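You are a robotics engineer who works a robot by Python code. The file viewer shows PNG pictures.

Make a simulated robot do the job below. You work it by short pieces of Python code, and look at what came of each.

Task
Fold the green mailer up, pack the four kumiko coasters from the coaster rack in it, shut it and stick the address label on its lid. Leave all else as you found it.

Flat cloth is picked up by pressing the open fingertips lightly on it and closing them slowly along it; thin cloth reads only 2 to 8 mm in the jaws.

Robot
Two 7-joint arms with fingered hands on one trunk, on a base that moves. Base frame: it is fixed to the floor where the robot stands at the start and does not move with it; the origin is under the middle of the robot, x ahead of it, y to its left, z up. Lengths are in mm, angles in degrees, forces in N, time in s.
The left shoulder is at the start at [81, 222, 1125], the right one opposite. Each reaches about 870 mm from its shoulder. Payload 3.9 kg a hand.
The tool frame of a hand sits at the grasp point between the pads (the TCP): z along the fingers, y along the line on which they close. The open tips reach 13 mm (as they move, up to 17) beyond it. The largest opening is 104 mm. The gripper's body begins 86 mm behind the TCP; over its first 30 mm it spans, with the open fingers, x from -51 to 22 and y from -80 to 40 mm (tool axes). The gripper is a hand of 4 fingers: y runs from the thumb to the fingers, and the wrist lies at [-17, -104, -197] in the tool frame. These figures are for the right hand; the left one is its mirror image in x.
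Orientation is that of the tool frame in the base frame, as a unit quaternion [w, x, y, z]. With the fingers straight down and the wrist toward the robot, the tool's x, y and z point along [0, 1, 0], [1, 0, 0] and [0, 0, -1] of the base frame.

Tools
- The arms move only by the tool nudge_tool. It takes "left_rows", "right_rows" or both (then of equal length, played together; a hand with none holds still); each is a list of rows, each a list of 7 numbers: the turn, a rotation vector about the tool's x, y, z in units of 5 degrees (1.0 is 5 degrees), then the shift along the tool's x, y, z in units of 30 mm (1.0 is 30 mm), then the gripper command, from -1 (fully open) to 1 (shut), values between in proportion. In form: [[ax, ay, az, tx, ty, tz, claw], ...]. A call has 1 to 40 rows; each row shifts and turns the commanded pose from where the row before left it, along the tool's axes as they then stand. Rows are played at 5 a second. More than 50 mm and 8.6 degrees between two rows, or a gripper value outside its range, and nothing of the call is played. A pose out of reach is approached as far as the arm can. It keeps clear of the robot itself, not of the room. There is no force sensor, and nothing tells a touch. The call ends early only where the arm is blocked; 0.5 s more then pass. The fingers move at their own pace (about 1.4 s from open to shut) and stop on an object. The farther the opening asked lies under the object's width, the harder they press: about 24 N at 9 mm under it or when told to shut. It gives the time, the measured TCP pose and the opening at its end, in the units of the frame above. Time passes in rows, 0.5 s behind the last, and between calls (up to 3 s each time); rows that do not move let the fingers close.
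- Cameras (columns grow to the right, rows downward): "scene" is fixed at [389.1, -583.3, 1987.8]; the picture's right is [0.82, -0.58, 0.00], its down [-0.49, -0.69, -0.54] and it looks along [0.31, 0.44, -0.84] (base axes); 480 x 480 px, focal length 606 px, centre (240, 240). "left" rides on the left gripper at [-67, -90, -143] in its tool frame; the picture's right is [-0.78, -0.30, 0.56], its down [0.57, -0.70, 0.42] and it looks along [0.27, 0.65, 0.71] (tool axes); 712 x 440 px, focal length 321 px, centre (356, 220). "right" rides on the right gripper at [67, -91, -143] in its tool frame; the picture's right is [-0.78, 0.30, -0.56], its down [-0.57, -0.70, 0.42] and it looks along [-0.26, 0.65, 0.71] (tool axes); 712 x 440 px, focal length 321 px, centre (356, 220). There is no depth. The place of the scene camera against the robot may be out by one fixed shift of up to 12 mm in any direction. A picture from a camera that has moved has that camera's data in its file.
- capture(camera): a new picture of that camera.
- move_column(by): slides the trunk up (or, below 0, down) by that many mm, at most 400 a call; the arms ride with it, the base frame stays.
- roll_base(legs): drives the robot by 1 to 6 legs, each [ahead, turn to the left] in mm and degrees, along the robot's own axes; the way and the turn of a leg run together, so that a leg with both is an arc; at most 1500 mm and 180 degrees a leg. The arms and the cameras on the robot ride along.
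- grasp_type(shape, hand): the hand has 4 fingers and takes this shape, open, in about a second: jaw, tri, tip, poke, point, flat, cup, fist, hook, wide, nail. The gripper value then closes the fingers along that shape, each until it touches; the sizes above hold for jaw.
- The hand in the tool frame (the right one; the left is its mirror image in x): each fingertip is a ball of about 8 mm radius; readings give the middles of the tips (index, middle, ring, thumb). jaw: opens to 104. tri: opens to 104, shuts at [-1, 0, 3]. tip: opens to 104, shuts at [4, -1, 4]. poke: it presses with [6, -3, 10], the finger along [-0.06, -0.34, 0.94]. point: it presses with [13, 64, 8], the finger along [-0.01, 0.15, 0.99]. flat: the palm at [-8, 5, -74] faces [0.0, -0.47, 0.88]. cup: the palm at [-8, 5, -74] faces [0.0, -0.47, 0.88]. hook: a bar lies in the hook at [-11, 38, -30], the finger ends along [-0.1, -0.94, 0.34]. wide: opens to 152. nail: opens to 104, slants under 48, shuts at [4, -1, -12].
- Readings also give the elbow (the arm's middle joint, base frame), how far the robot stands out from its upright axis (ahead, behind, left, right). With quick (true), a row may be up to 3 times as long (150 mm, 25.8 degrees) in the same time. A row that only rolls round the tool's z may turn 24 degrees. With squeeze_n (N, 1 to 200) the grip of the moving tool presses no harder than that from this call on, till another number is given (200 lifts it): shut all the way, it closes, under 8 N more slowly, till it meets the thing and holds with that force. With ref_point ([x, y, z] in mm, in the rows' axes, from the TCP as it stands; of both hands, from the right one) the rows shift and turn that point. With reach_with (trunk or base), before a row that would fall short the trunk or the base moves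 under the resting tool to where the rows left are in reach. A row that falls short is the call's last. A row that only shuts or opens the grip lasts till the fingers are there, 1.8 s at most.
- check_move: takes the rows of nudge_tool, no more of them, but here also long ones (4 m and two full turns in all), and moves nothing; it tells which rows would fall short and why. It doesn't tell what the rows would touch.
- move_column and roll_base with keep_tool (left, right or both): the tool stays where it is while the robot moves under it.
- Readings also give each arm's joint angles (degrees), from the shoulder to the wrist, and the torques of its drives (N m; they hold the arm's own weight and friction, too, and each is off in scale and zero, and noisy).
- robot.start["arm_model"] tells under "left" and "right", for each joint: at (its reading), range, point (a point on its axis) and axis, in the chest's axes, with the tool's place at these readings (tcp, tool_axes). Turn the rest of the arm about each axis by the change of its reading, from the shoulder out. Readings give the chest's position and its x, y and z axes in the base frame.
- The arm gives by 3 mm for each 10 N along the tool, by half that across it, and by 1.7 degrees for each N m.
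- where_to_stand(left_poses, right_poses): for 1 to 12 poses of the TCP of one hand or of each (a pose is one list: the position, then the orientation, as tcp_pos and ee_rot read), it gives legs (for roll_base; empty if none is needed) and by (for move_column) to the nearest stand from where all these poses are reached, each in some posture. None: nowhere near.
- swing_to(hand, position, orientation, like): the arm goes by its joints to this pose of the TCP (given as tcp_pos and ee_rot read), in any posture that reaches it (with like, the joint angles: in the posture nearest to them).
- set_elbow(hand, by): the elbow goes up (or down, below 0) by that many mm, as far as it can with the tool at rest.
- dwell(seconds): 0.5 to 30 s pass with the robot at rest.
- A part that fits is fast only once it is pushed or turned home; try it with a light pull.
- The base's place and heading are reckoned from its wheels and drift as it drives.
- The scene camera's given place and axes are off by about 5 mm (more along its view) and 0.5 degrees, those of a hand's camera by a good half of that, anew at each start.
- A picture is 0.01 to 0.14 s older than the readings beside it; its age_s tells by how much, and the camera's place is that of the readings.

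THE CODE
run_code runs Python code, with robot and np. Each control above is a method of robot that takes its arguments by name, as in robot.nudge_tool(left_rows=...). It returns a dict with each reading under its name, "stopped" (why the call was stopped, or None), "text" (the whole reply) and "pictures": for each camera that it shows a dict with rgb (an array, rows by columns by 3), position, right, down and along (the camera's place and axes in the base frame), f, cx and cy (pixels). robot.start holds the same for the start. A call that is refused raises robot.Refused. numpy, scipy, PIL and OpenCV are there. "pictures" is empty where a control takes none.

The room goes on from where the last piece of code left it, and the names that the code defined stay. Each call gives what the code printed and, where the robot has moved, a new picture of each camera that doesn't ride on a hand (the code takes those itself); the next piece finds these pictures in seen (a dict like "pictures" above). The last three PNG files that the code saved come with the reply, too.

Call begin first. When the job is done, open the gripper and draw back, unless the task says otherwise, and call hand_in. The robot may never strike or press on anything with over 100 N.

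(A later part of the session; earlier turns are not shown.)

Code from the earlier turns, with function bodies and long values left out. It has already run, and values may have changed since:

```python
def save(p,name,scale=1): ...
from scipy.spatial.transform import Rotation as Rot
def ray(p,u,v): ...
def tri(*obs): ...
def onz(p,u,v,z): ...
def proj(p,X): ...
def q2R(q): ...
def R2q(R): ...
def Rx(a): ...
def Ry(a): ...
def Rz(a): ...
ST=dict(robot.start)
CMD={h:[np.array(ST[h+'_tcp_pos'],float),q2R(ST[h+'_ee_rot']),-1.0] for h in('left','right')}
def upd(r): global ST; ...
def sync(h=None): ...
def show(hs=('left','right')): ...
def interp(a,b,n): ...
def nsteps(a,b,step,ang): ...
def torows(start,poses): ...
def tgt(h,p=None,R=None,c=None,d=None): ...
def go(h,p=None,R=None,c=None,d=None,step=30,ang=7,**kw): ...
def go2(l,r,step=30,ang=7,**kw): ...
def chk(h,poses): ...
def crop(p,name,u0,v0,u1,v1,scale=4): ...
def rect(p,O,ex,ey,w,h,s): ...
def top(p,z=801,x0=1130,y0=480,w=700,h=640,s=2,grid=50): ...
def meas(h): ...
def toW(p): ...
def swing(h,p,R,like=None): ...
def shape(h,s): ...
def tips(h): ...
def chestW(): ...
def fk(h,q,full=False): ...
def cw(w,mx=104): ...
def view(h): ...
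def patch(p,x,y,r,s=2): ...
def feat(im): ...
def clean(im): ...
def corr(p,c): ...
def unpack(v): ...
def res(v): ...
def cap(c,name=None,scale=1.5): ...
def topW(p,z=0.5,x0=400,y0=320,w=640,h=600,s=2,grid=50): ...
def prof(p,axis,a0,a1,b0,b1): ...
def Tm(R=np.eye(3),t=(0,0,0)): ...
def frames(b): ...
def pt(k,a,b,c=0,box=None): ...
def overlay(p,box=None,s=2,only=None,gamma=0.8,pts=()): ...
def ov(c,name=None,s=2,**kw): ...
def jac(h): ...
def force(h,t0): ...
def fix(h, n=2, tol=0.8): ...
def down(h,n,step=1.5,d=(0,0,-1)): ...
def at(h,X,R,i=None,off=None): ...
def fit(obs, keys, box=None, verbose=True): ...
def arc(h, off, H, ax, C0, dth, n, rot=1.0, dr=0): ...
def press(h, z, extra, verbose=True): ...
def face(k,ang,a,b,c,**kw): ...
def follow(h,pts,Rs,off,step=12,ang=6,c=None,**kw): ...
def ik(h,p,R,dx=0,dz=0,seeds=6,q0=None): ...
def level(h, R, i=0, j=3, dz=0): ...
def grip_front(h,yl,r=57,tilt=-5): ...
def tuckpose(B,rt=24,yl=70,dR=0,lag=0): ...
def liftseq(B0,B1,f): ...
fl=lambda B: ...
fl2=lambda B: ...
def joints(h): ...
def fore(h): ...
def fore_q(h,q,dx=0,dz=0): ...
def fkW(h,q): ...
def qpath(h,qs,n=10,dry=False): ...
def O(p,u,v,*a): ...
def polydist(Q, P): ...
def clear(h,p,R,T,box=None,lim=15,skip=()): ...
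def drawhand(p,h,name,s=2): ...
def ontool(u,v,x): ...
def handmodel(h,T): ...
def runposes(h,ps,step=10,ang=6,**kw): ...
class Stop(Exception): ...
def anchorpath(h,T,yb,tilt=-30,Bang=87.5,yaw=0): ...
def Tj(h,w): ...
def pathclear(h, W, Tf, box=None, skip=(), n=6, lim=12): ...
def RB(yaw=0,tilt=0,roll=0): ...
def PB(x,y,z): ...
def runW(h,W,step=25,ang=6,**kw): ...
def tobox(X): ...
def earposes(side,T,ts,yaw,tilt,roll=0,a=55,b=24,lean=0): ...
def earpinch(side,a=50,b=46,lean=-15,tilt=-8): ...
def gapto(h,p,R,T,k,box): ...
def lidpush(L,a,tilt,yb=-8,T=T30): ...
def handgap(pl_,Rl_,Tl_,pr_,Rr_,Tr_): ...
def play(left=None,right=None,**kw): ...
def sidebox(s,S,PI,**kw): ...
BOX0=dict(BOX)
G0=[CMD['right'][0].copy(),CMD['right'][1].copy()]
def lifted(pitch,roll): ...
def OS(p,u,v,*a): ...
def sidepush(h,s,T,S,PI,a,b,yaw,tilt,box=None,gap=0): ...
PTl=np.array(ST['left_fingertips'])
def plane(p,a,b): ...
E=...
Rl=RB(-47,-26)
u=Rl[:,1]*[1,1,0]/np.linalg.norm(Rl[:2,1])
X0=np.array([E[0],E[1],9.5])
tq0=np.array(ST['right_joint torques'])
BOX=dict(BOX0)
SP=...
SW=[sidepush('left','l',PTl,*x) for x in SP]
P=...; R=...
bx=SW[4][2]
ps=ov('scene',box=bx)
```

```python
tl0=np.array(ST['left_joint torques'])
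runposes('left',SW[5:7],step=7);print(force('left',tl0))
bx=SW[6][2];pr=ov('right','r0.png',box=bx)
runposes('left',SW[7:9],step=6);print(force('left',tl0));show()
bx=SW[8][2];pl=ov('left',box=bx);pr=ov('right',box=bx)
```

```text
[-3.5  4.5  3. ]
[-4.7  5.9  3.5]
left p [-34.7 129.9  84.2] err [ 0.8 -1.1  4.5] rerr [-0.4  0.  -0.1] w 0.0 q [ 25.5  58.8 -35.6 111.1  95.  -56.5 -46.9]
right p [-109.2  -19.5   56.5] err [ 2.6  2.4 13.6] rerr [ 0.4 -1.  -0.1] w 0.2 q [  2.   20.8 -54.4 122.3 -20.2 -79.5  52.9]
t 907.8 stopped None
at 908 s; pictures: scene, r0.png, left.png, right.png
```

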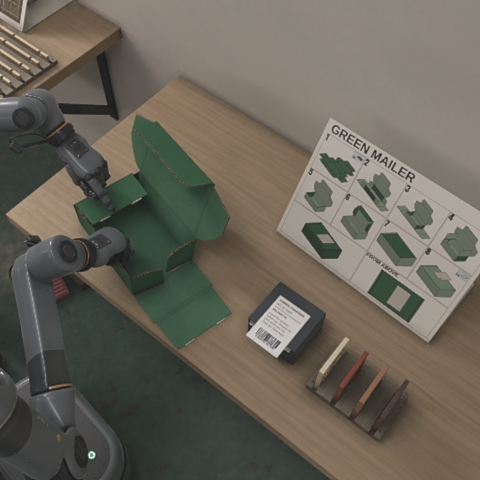

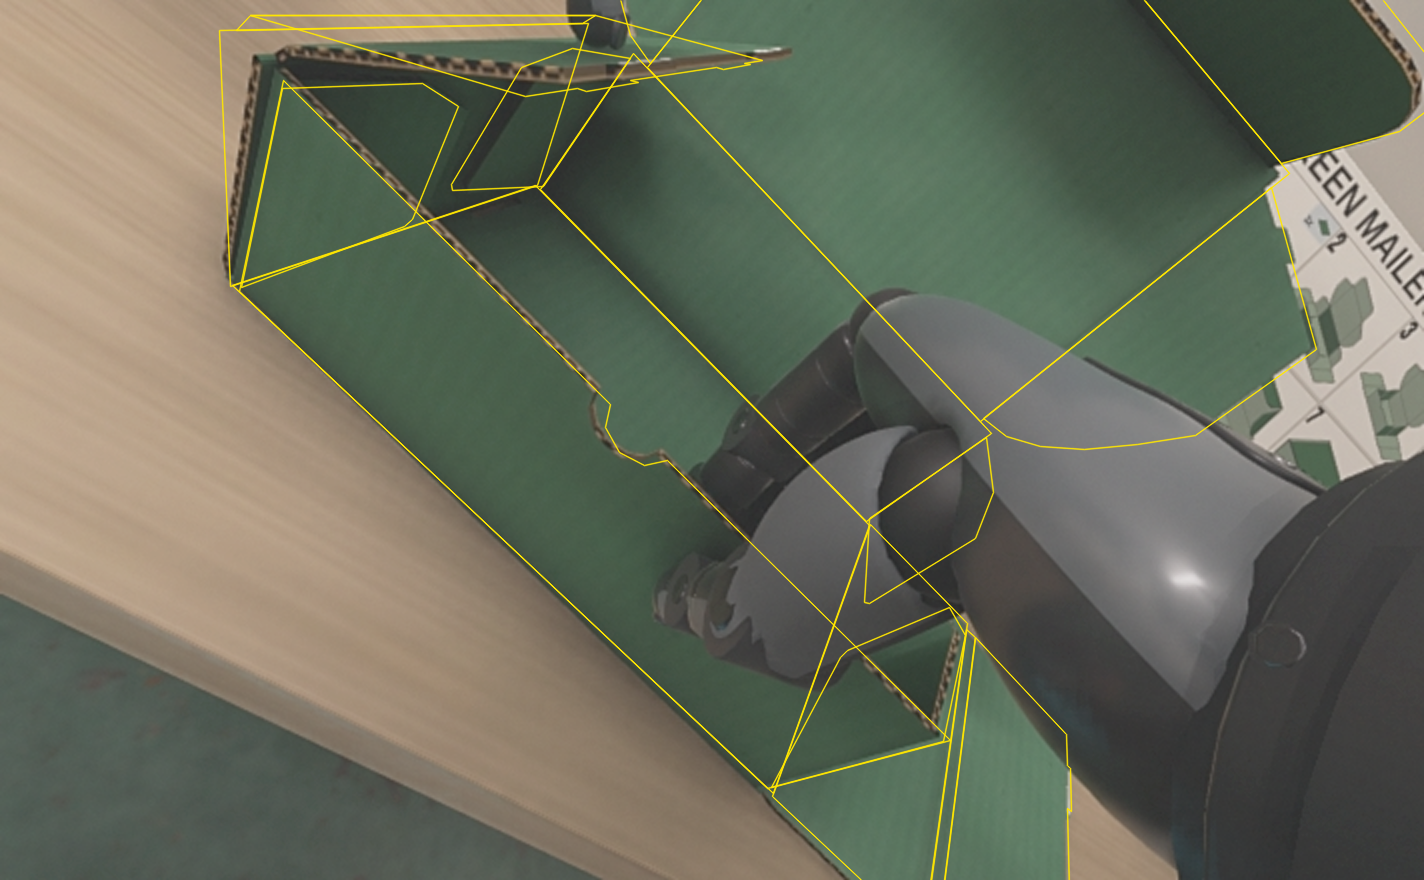

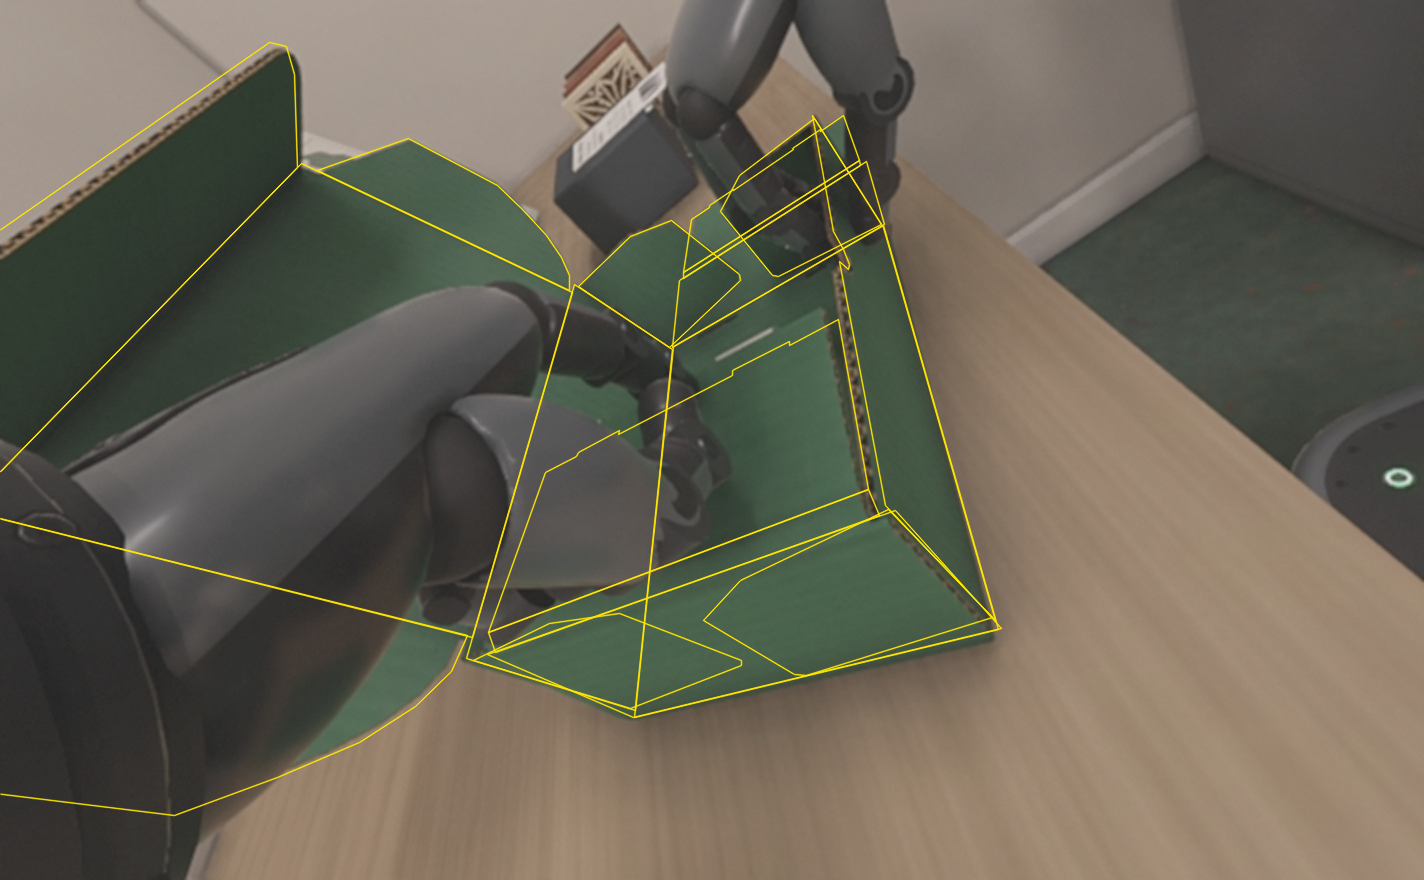

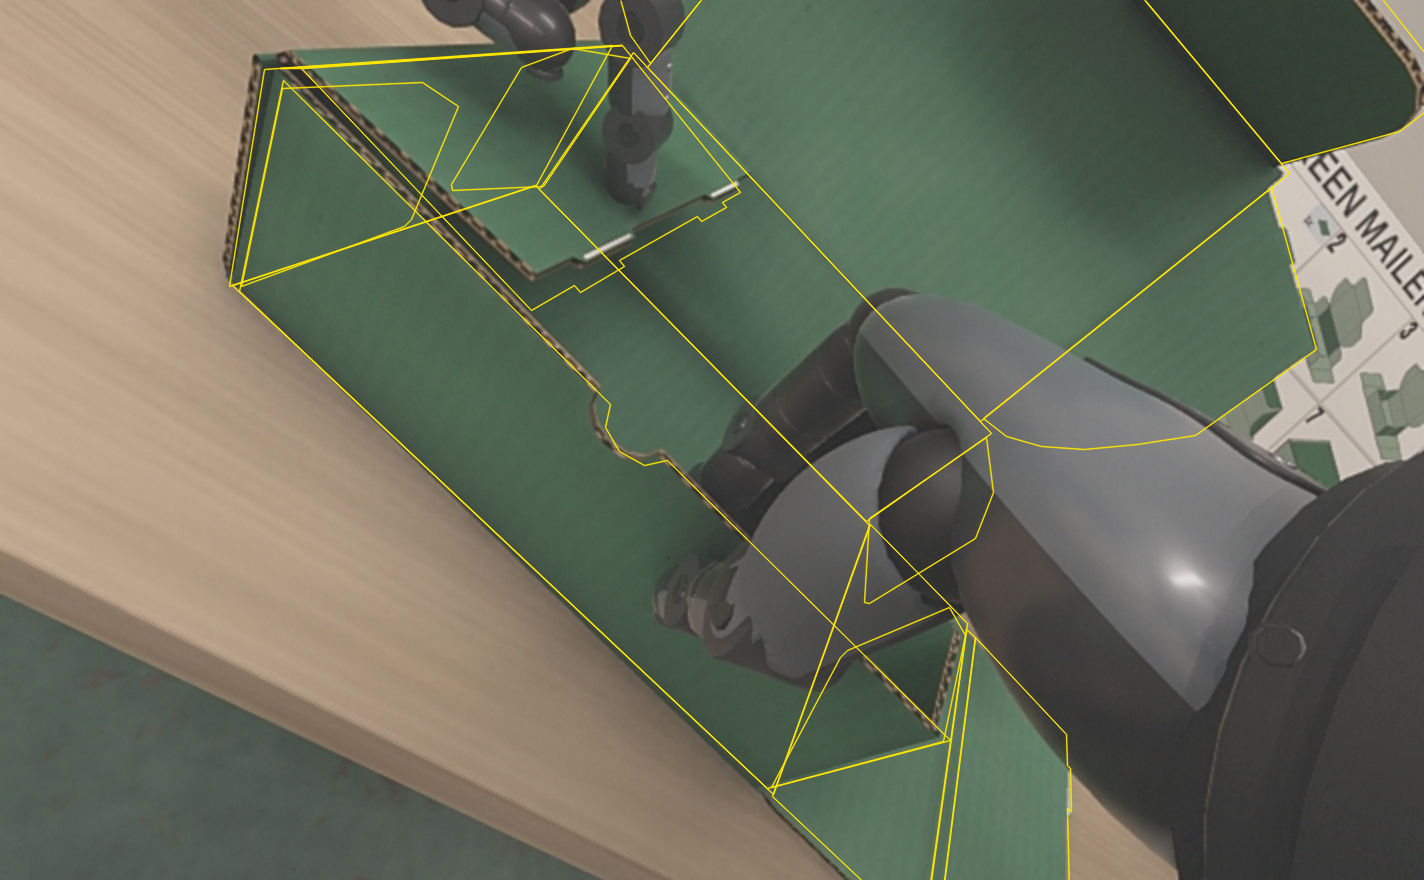

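```python
ex=Rz(BOX['yaw'])[:,0];ey=Rz(BOX['yaw'])[:,1]
go('right',d=-ex*4,R=Rot.from_rotvec(-ey*np.radians(3)).as_matrix()@CMD['right'][1],step=1.5)
BOX['F']=88.5
S2=[sidepush('left','l',PTl,*x) for x in [(90,104,55,12,76,-6),(90,114,54,10,78,0),(90,122,53,10,80,5)]]
for P,R,bx in S2: print(clear('left',P,R,PTl,bx),ik('left',P,R,seeds=1)[::2],handgap(P,R,PTl,*meas('right'),Tj('right',0)))
runposes('left',S2[:2],step=5);print(force('left',tl0));show()
bx=S2[1][2];pl=ov('left',box=bx);pr=ov('right',box=bx)
```

```text
{'Il': (0, 'idx')} (0.0, 34.9) 77
{'Pl': (12, 'thumb'), 'Il': (0, 'idx')} (0.0, 36.1) 81
{'Pl': (10, 'thumb'), 'Il': (0, 'idx')} (0.0, 37.1) 84
[-8.1  3.9  5.1]
left p [-25.7 130.9  74.2] err [-0.5 -0.9  4.2] rerr [-0.6  0.3 -0.1] w 95.9 q [ 33.2  56.1 -42.1 107.8  88.6 -63.5 -43.6]
right p [-112.6  -19.3   57. ] err [ 3.1  2.1 14.1] rerr [ 0.4 -1.  -0.2] w 0.2 q [  0.5  21.9 -56.1 122.5 -24.8 -77.1  54.8]
t 910.1 stopped None
at 910 s; pictures: scene, left.png, right.png
```

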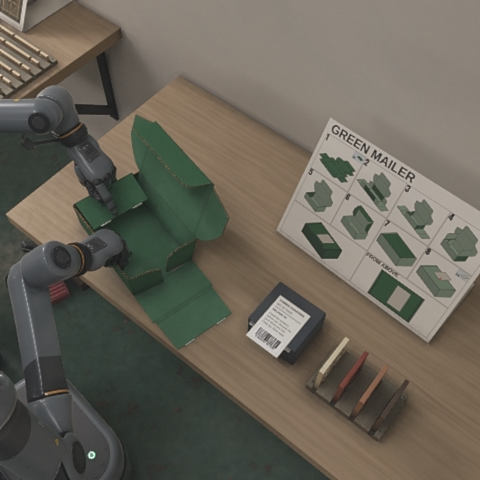

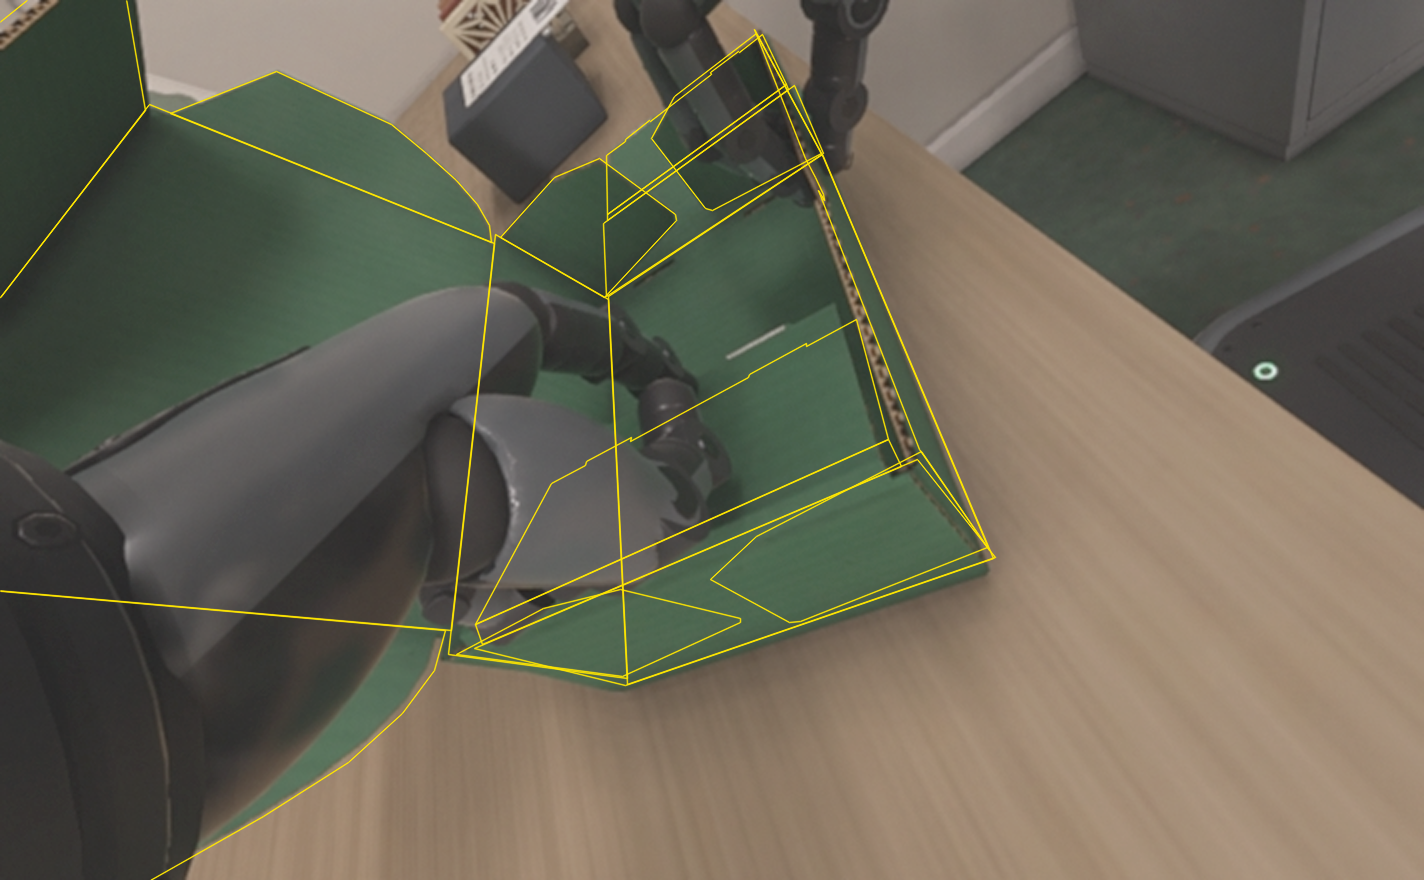

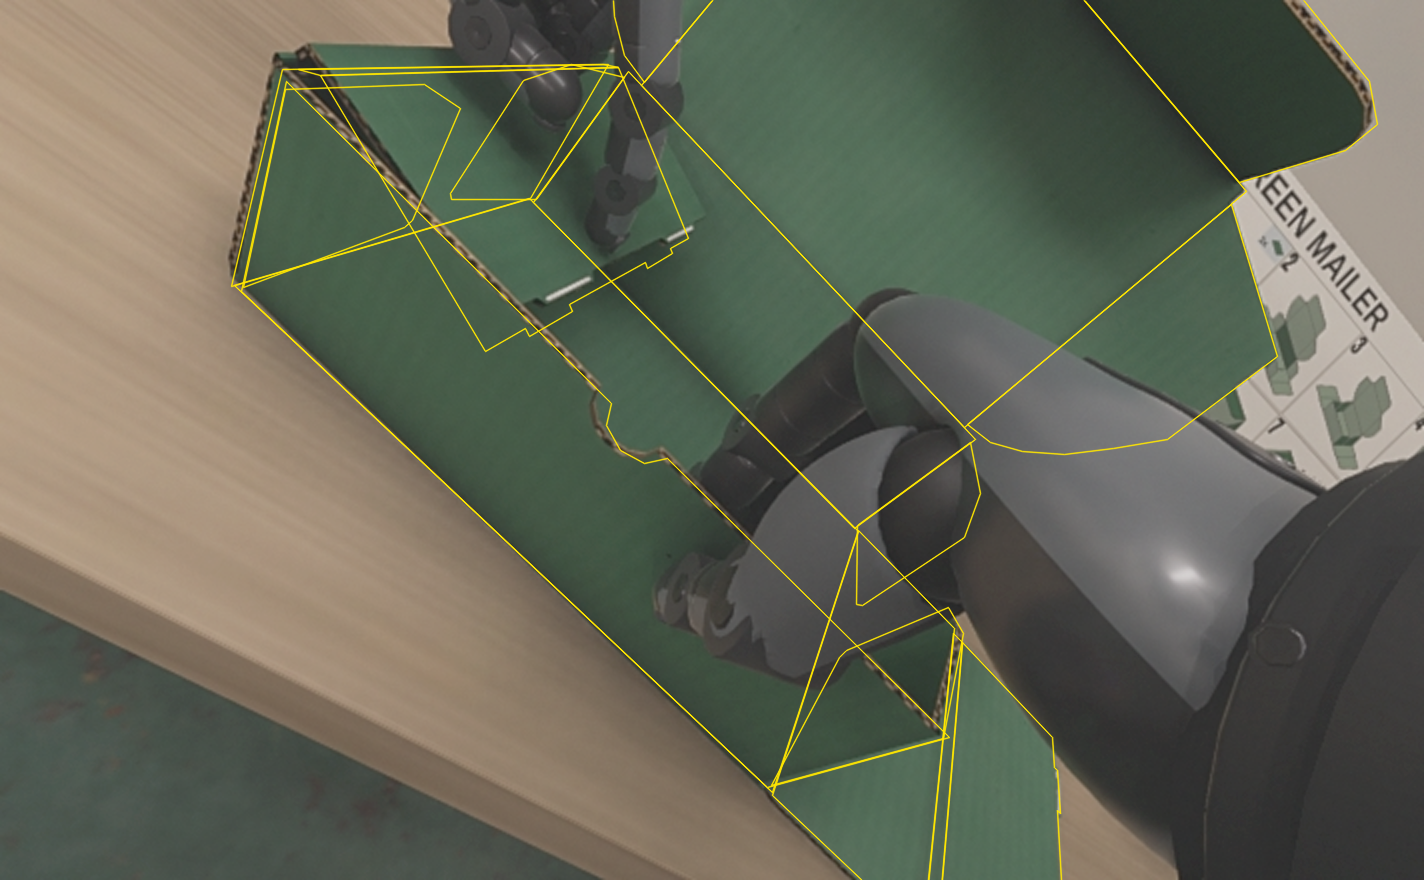

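```python
upd(robot.dwell(seconds=9))
P,R,_=CMD['left'];go('left',d=[0,15,30],step=6);go('left',d=[0,40,55],step=14)
go('left',p=[-25,225,175],R=RB(-70,-12),step=20)
shape('left','jaw')
bx=sidebox('l',72,85);pl=ov('left',box=bx);pr=ov('right',box=bx);ps=ov('scene',box=bx)
```

```text
at 927 s; pictures: scene, left.png, right.png, scene.png
```

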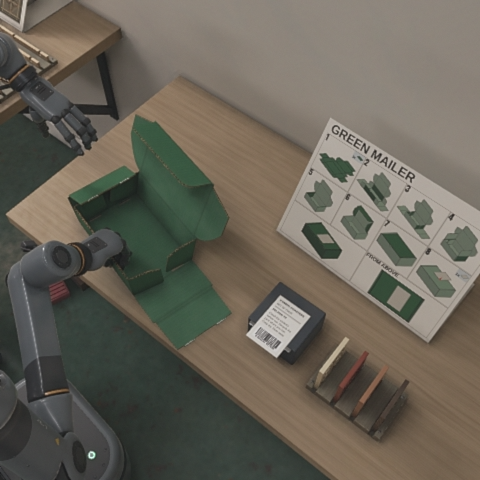

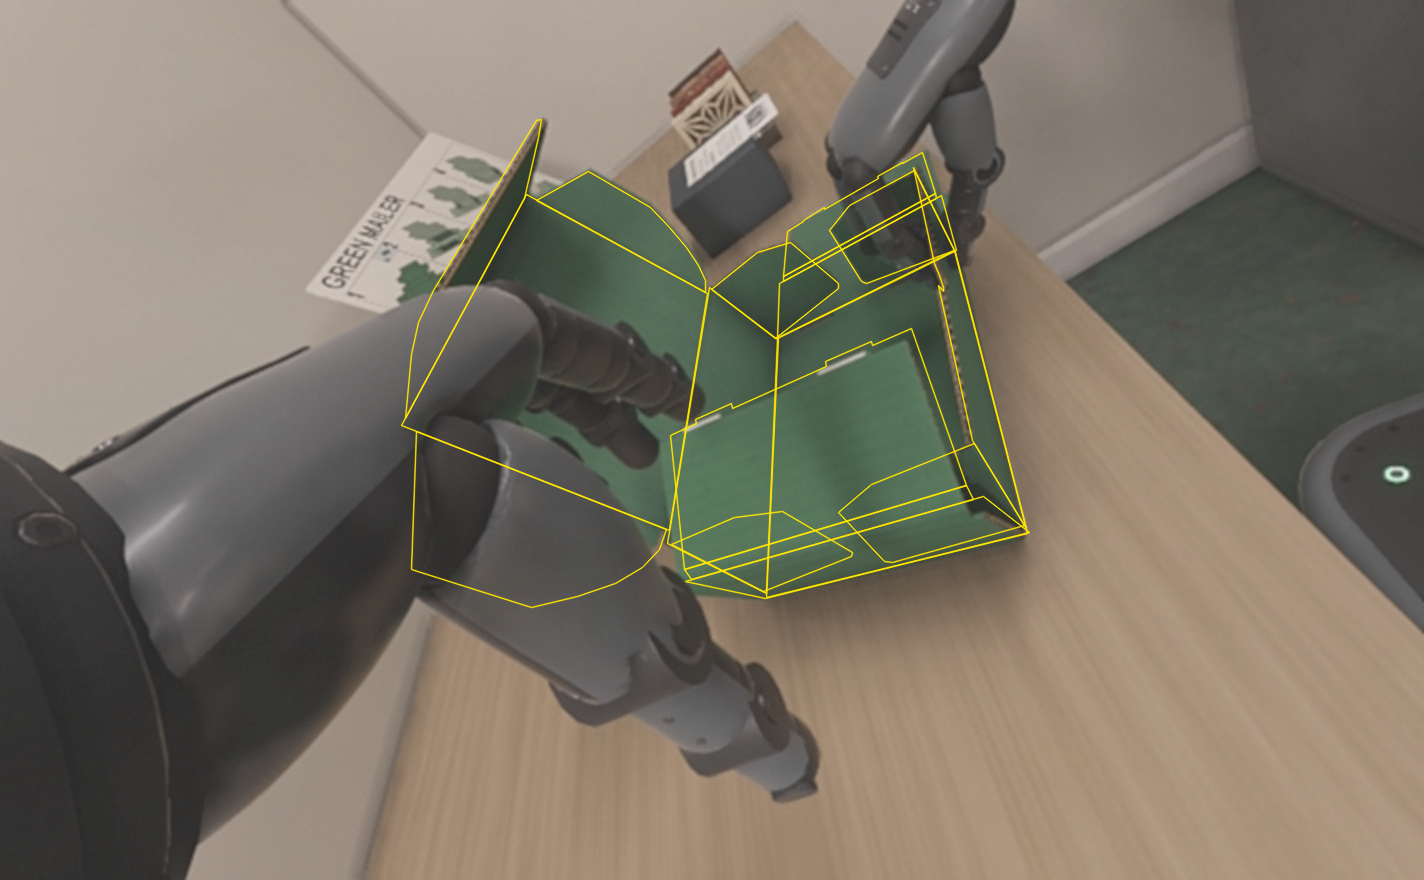

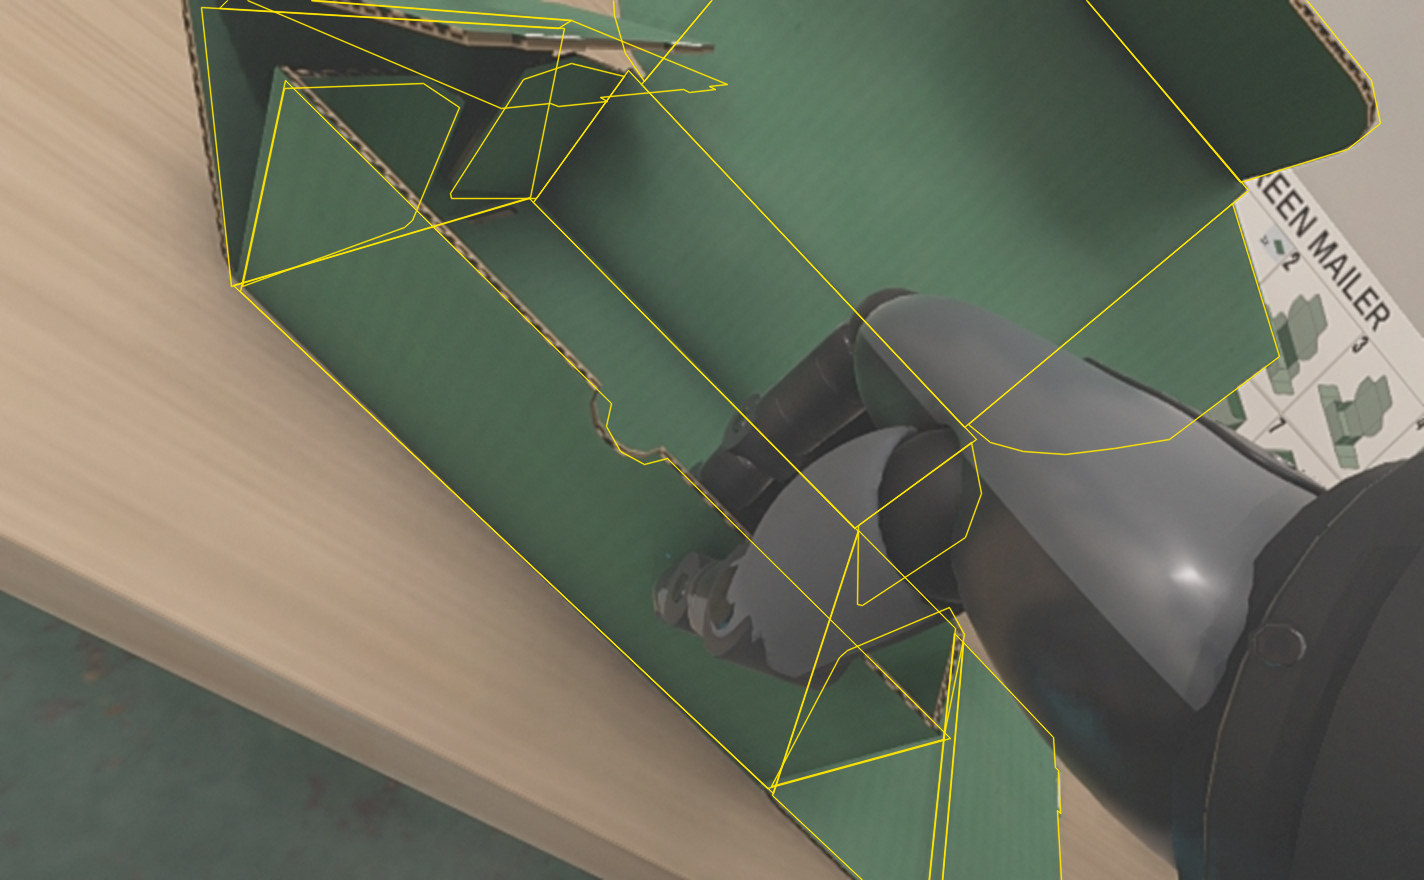

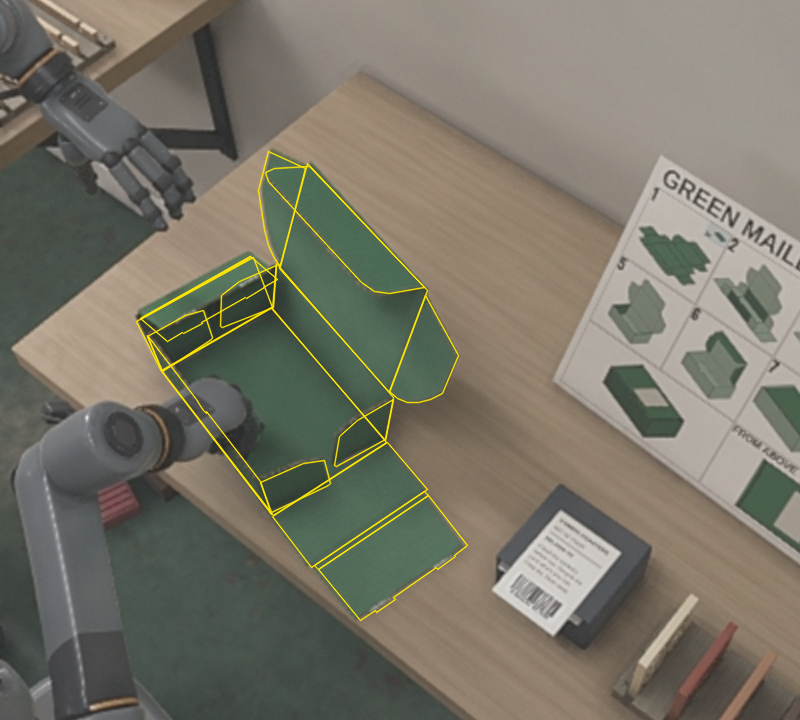

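```python
BOX['y']+=1.0
bx=fit([O(pl,907,341,'Il',74.8,71),O(pl,662,444,'Il',74.8,-71),O(pl,978,512,'Sl',77.2,77.5),O(pl,1024,538,'Sl',0,77.5),O(pr,466,39,'Il',74.8,71),O(pr,714,47,'Il',74.8,-71),O(pr,226,278,'Sl',0,77.5),O(pr,280,70,'F',76.5,-118),O(pl,970,446,'F',76.5,-118)],['x','y','Sl','Pl','Il','F'],box=sidebox('l',72,85))
def rollpose(h,s,S,PI,a,tilt,xb=-8,pre=1.0,w=None):
    g=1 if s=='l' else -1;b=sidebox(s,S,PI);R=RB(-g*90,tilt);n=frames(b)['S'+s][:3,2]
    X=pt('I'+s,a,0,-9.7,box=b);o=pt('S'+s,0,0,-9.7+pre,box=b)
    if w is None:
        ws=np.linspace(0,104,105);err=[abs((X+R@(Tj(h,k)[3]-Tj(h,k)[1])-o)@n) for k in ws];w=ws[int(np.argmin(err))]
    T=Tj(h,w);P=X-R@T[1];u=Rz(BOX['yaw'])[:,0];P=P+u*(xb-tobox(P+R@T[3])[0])
    return [P,R,w,b]
RP=[(69,82,52,-24,60),(80,86,53,-24,60),(90,95,54,-23,None),(90,110,54,-19,None),(90,125,54,-15,None),(90,140,54,-11,None),(90,153,54,-7,None),(90,165,54,-4,None),(90,174,54,-3,None),(90,180,54,-3,None)]
RW=[rollpose('left','l',S,PI,a,t,w=w) for S,PI,a,t,w in RP]
for x,(P,R,w,b) in zip(RP,RW):
    T=Tj('left',w);print(x[:2],w,tobox(P+R@T[1]).round(),tobox(P+R@T[3]).round(),clear('left',P,R,T,b,lim=8,skip=['EBl','EFl']),ik('left',P,R,seeds=1)[::2],handgap(P,R,T,*meas('right'),Tj('right',0)))
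```

```text
{'x': -28.4, 'y': 12.9, 'Sl': 70.1, 'Pl': 2.4, 'Il': 79.5, 'F': 88.5} res [-0.2  0.5 -1.8  2.9  2.9 -0.9  2.1  0.4  1.7  0.3 -0.6 -0.2  0.6 -0.2  0.2  0.4  0.4  0.7]
(69, 82) 60 [  4. 105. 112.] [ -8. 175.  81.] {'Il': (-1, 'idx')} (0.0, 39.0) 117
(80, 86) 60 [  4.  81. 104.] [ -8. 151.  73.] {'Sl': (7, 'thumb'), 'Pl': (7, 'thumb'), 'Il': (-1, 'idx')} (0.0, 41.4) 94
(90, 95) 58.0 [ 4. 61. 86.] [ -8. 129.  58.] {'Sl': (-1, 'thumb'), 'Pl': (7, 'thumb'), 'Il': (-1, 'idx')} (0.0, 44.1) 76
(90, 110) 56.0 [ 4. 61. 71.] [ -8. 129.  49.] {'Sl': (-1, 'thumb'), 'Il': (-1, 'idx')} (0.0, 46.2) 76
(90, 125) 51.0 [ 4. 65. 57.] [ -8. 130.  40.] {'Sl': (-1, 'thumb'), 'Il': (-1, 'idx')} (0.0, 47.8) 77
(90, 140) 42.0 [ 4. 72. 44.] [ -8. 129.  34.] {'Sl': (-1, 'thumb'), 'Il': (-1, 'idx')} (0.0, 47.9) 79
(90, 153) 32.0 [ 3. 81. 34.] [ -8. 129.  30.] {'Sl': (-1, 'thumb'), 'Il': (-1, 'idx')} (0.0, 47.4) 82
(90, 165) 22.0 [ 3. 90. 28.] [ -8. 130.  26.] {'Sl': (-1, 'thumb'), 'Il': (0, 'idx')} (0.0, 46.8) 87
(90, 174) 14.0 [ 3. 99. 24.] [ -8. 130.  24.] {'Sl': (-1, 'thumb'), 'Il': (0, 'idx')} (0.0, 47.0) 93
(90, 180) 8.0 [  3. 104.  22.] [ -8. 129.  22.] {'Sl': (-1, 'thumb'), 'Il': (0, 'idx')} (0.0, 47.1) 98
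at 927 s; pictures: none, as the robot has not moved
```

```python
BOX.update(x=-29.2,y=12.2)
RW=[rollpose('left','l',S,PI,a,t,w=w) for S,PI,a,t,w in RP]
P,R,w,_=RW[0]
runW('left',[[P+[0,18,35],R,60]],step=20);fix('left');tl0=np.array(ST['left_joint torques'])
runW('left',RW[:4],step=6);print(force('left',tl0),tobox(tips('left')))
pr=ov('right','r0.png',box=RW[3][3])
runW('left',RW[4:6],step=5);print(force('left',tl0),tobox(tips('left')));show()
bx=RW[5][3];pl=ov('left',box=bx);pr=ov('right',box=bx)
```

```text
[-1.6  7.1  7.4] [[-17.2  60.3  73.6]
 [  4.3  61.1  75.1]
 [ 24.6  65.4  75.8]
 [ -6.9 128.9  51.2]]
[-2.5  6.5 33.9] [[-15.4  61.6  63. ]
 [  6.   60.9  65.3]
 [ 26.4  64.9  66.3]
 [ -5.3 128.4  48.1]]
left p [-21.7 108.2  58.9] err [ 1.4 -5.6 16.6] rerr [-2.4 -1.1  0. ] w 53.3 q [ 31.9  48.5 -37.4  95.9 102.5 -68.3 -67.9]
right p [-114.2  -19.7   56.1] err [ 1.5  1.7 13.2] rerr [ 0.5 -1.1  0. ] w 0.2 q [  0.6  21.9 -56.1 122.3 -24.8 -76.9  54.8]
t 937.8 stopped None
at 938 s; pictures: scene, r0.png, left.png, right.png
```

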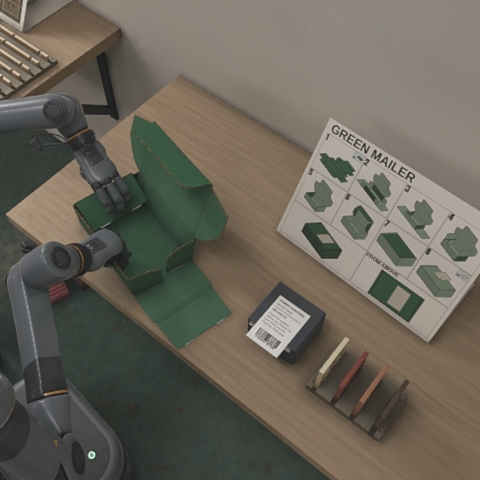

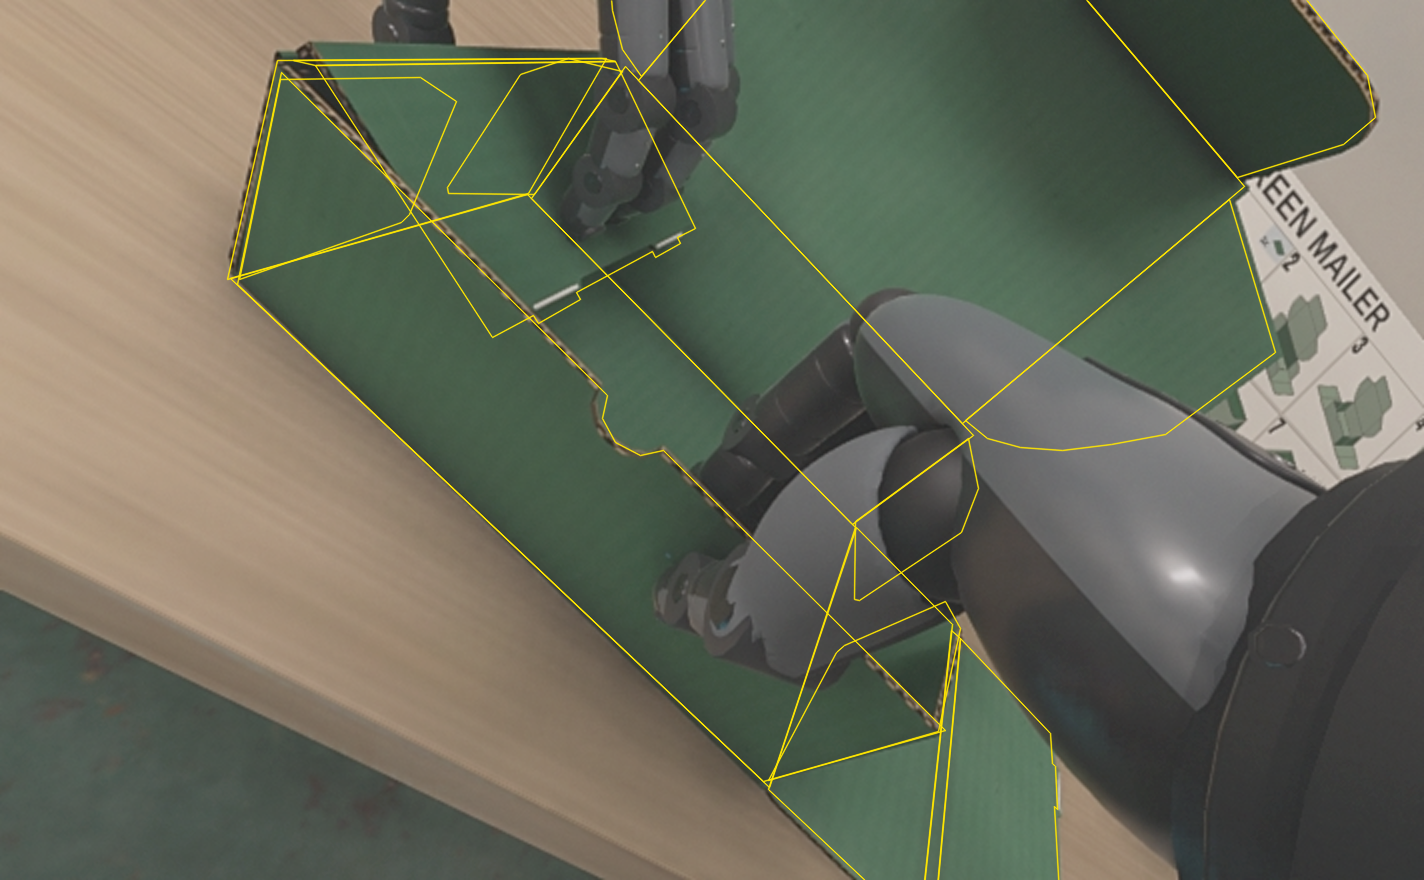

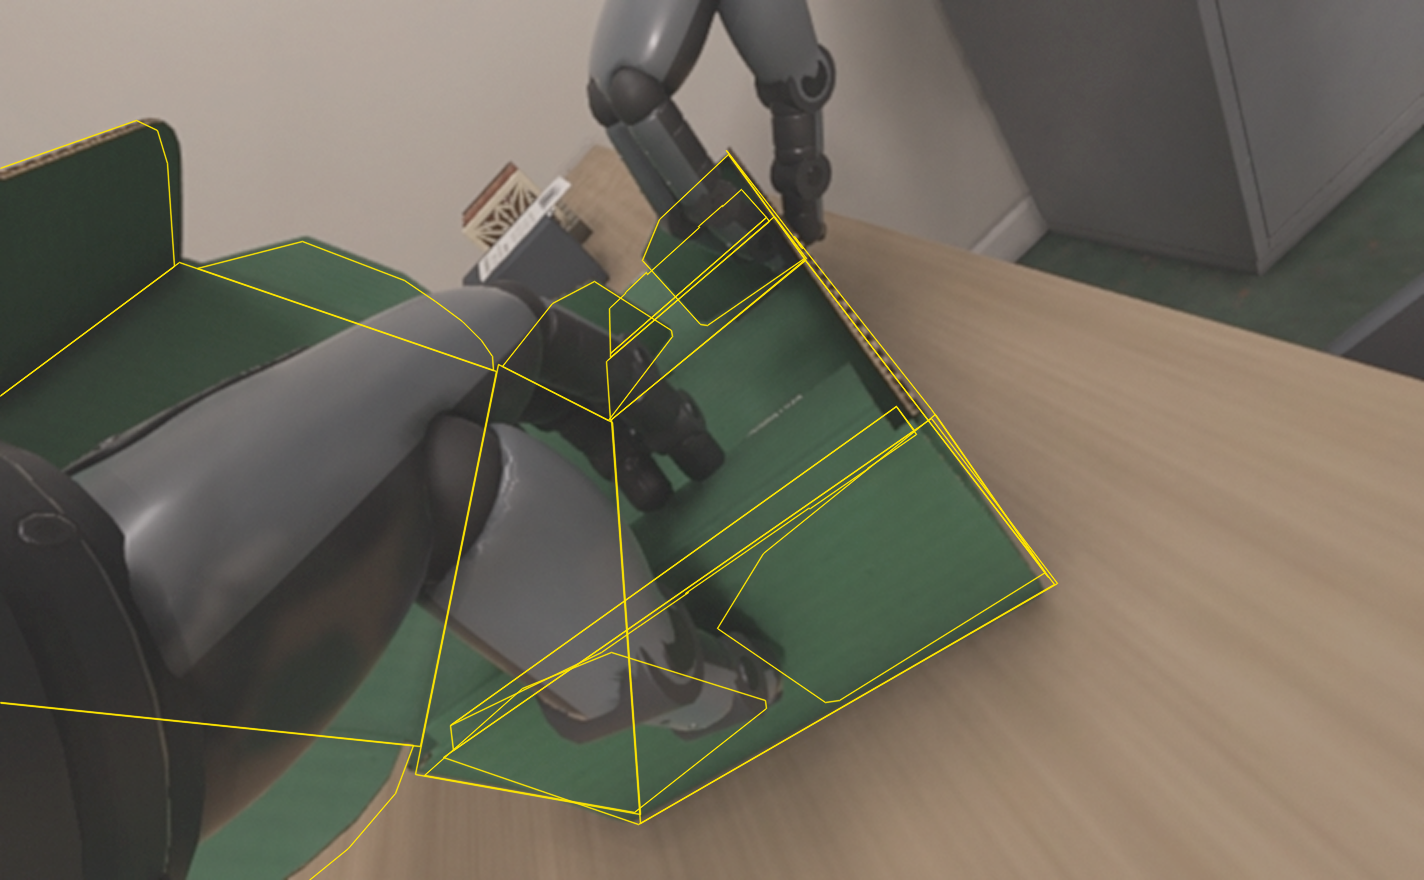

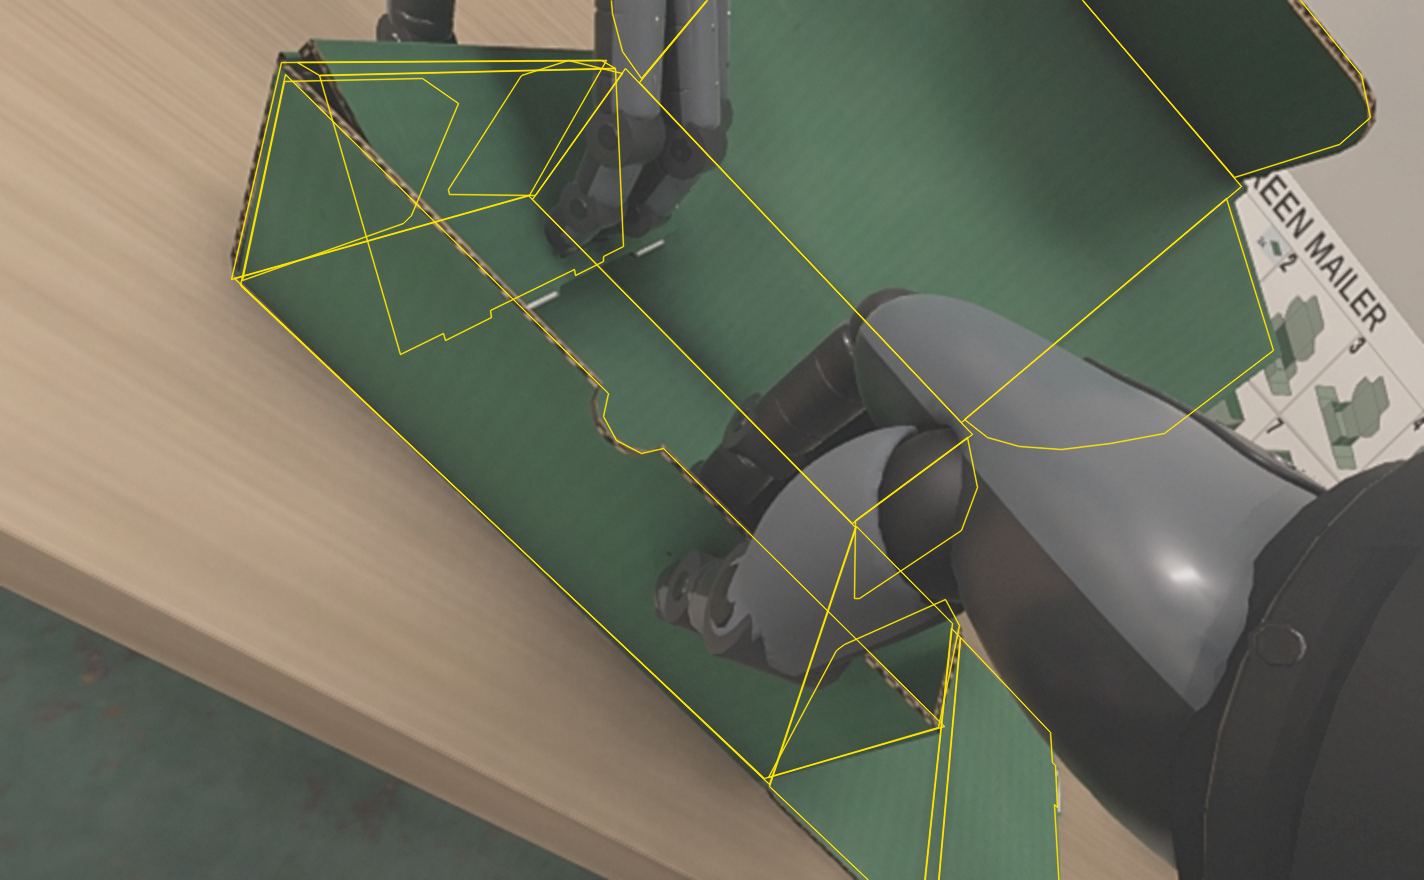

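```python
P,R=meas('left');go('left',p=P+[0,0,-4],R=R,c=cw(56),step=4)
go('left',c=cw(63),d=Rz(BOX['yaw'])[:,1]*3.5,step=2);go('left');show(['left']);print(force('left',tl0),tobox(tips('left')))
bx=sidebox('l',90,118);pl=ov('left',box=bx);pr=ov('right',box=bx)
```

```text
left p [-22.5 108.5  56.4] err [-1.3 -3.1  1.5] rerr [-0.3 -0.3  0.4] w 63.1 q [ 31.2  48.7 -37.1  96.6 102.2 -67.7 -67.8]
t 940.5 stopped None
[-2.   3.8  7.4] [[-15.4  55.8  61.1]
 [  4.2  56.5  61.4]
 [ 26.6  57.2  67. ]
 [ -5.6 134.4  44. ]]
at 941 s; pictures: scene, left.png, right.png
```

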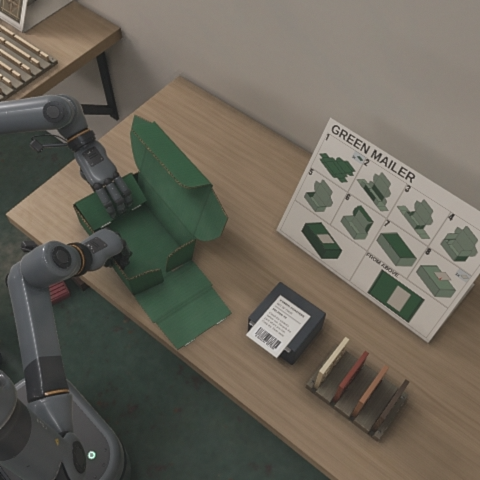

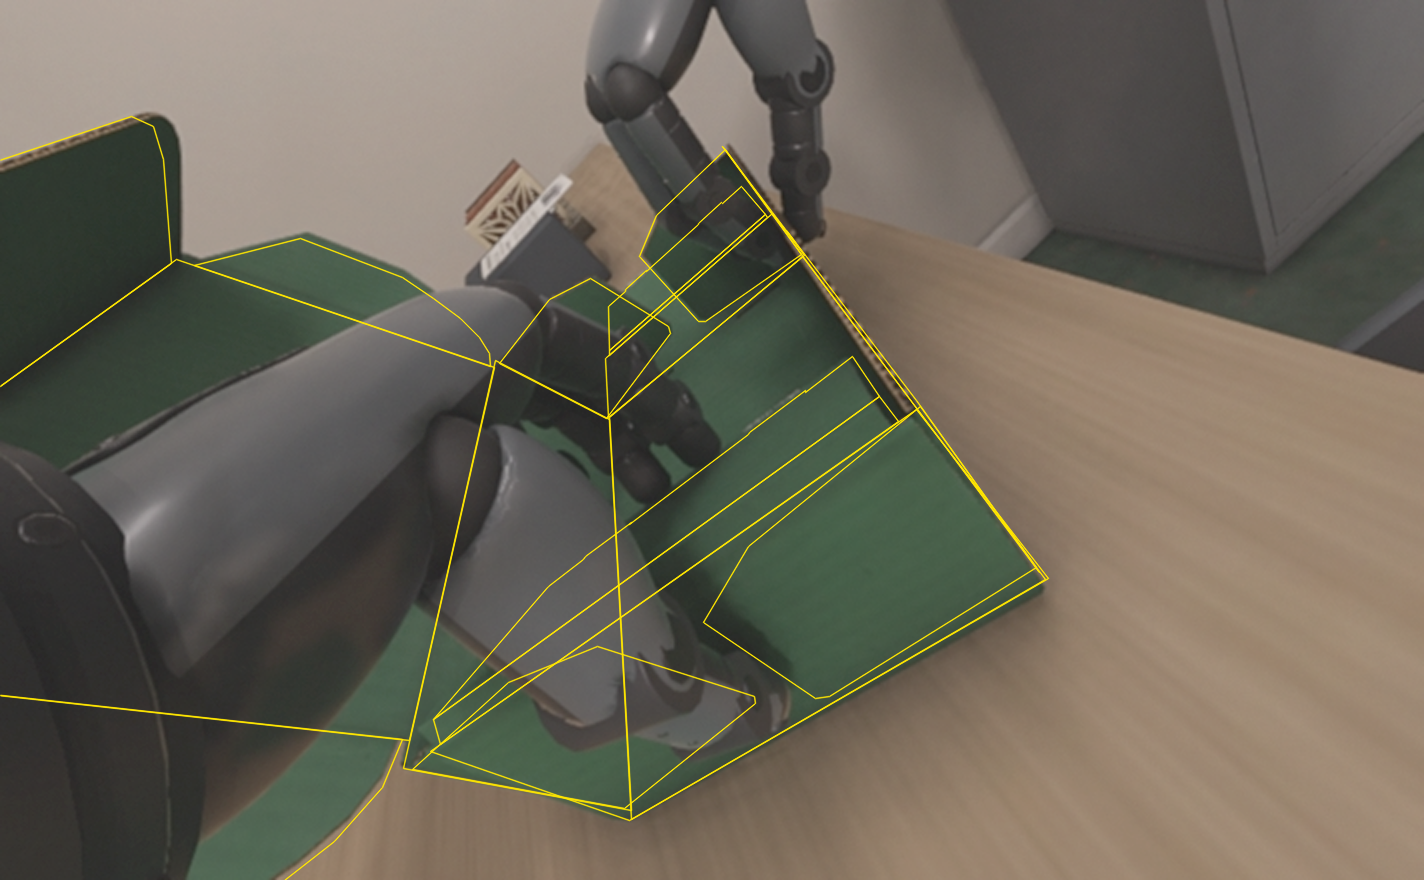

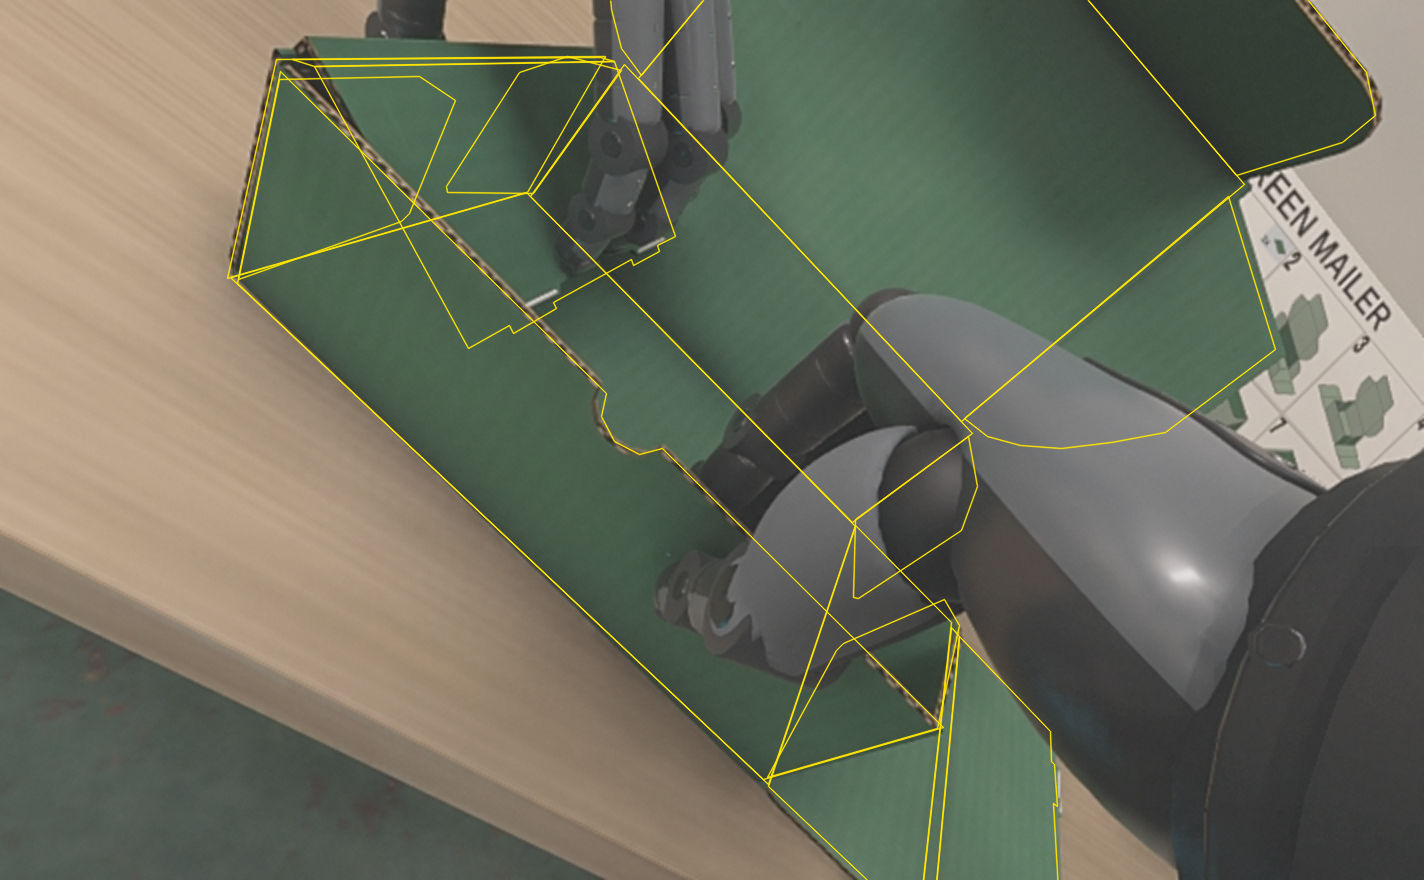

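```python
RP=[(90,124,63,-12,-5),(90,132,63,-10,-5),(90,140,63,-8,-5),(90,148,63,-6,-5)]
for S,PI,a,t,pre in RP:
    q=rollpose('left','l',S,PI,a,t,pre=pre,xb=-6);runW('left',[q],step=4)
    F=force('left',tl0);print(PI,q[2],ST['left_gripper_width'],F,tobox(tips('left'))[[1,3]].round().tolist(),meas('left')[0]-CMD['left'][0])
    if np.linalg.norm(F)>20: break
bx=q[3];pl=ov('left',box=bx);pr=ov('right',box=bx)
```

```text
124 64.0 63.8 [-1.7  4.6 10.9] [[3.0, 51.0, 56.0], [-6.0, 130.0, 40.0]] [-2.1 -4.8  3.9]
132 60.0 60.6 [-2.2  3.9 20. ] [[5.0, 54.0, 54.0], [-7.0, 130.0, 39.0]] [-2.  -4.7  7.8]
at 942 s; pictures: scene, left.png, right.png
```

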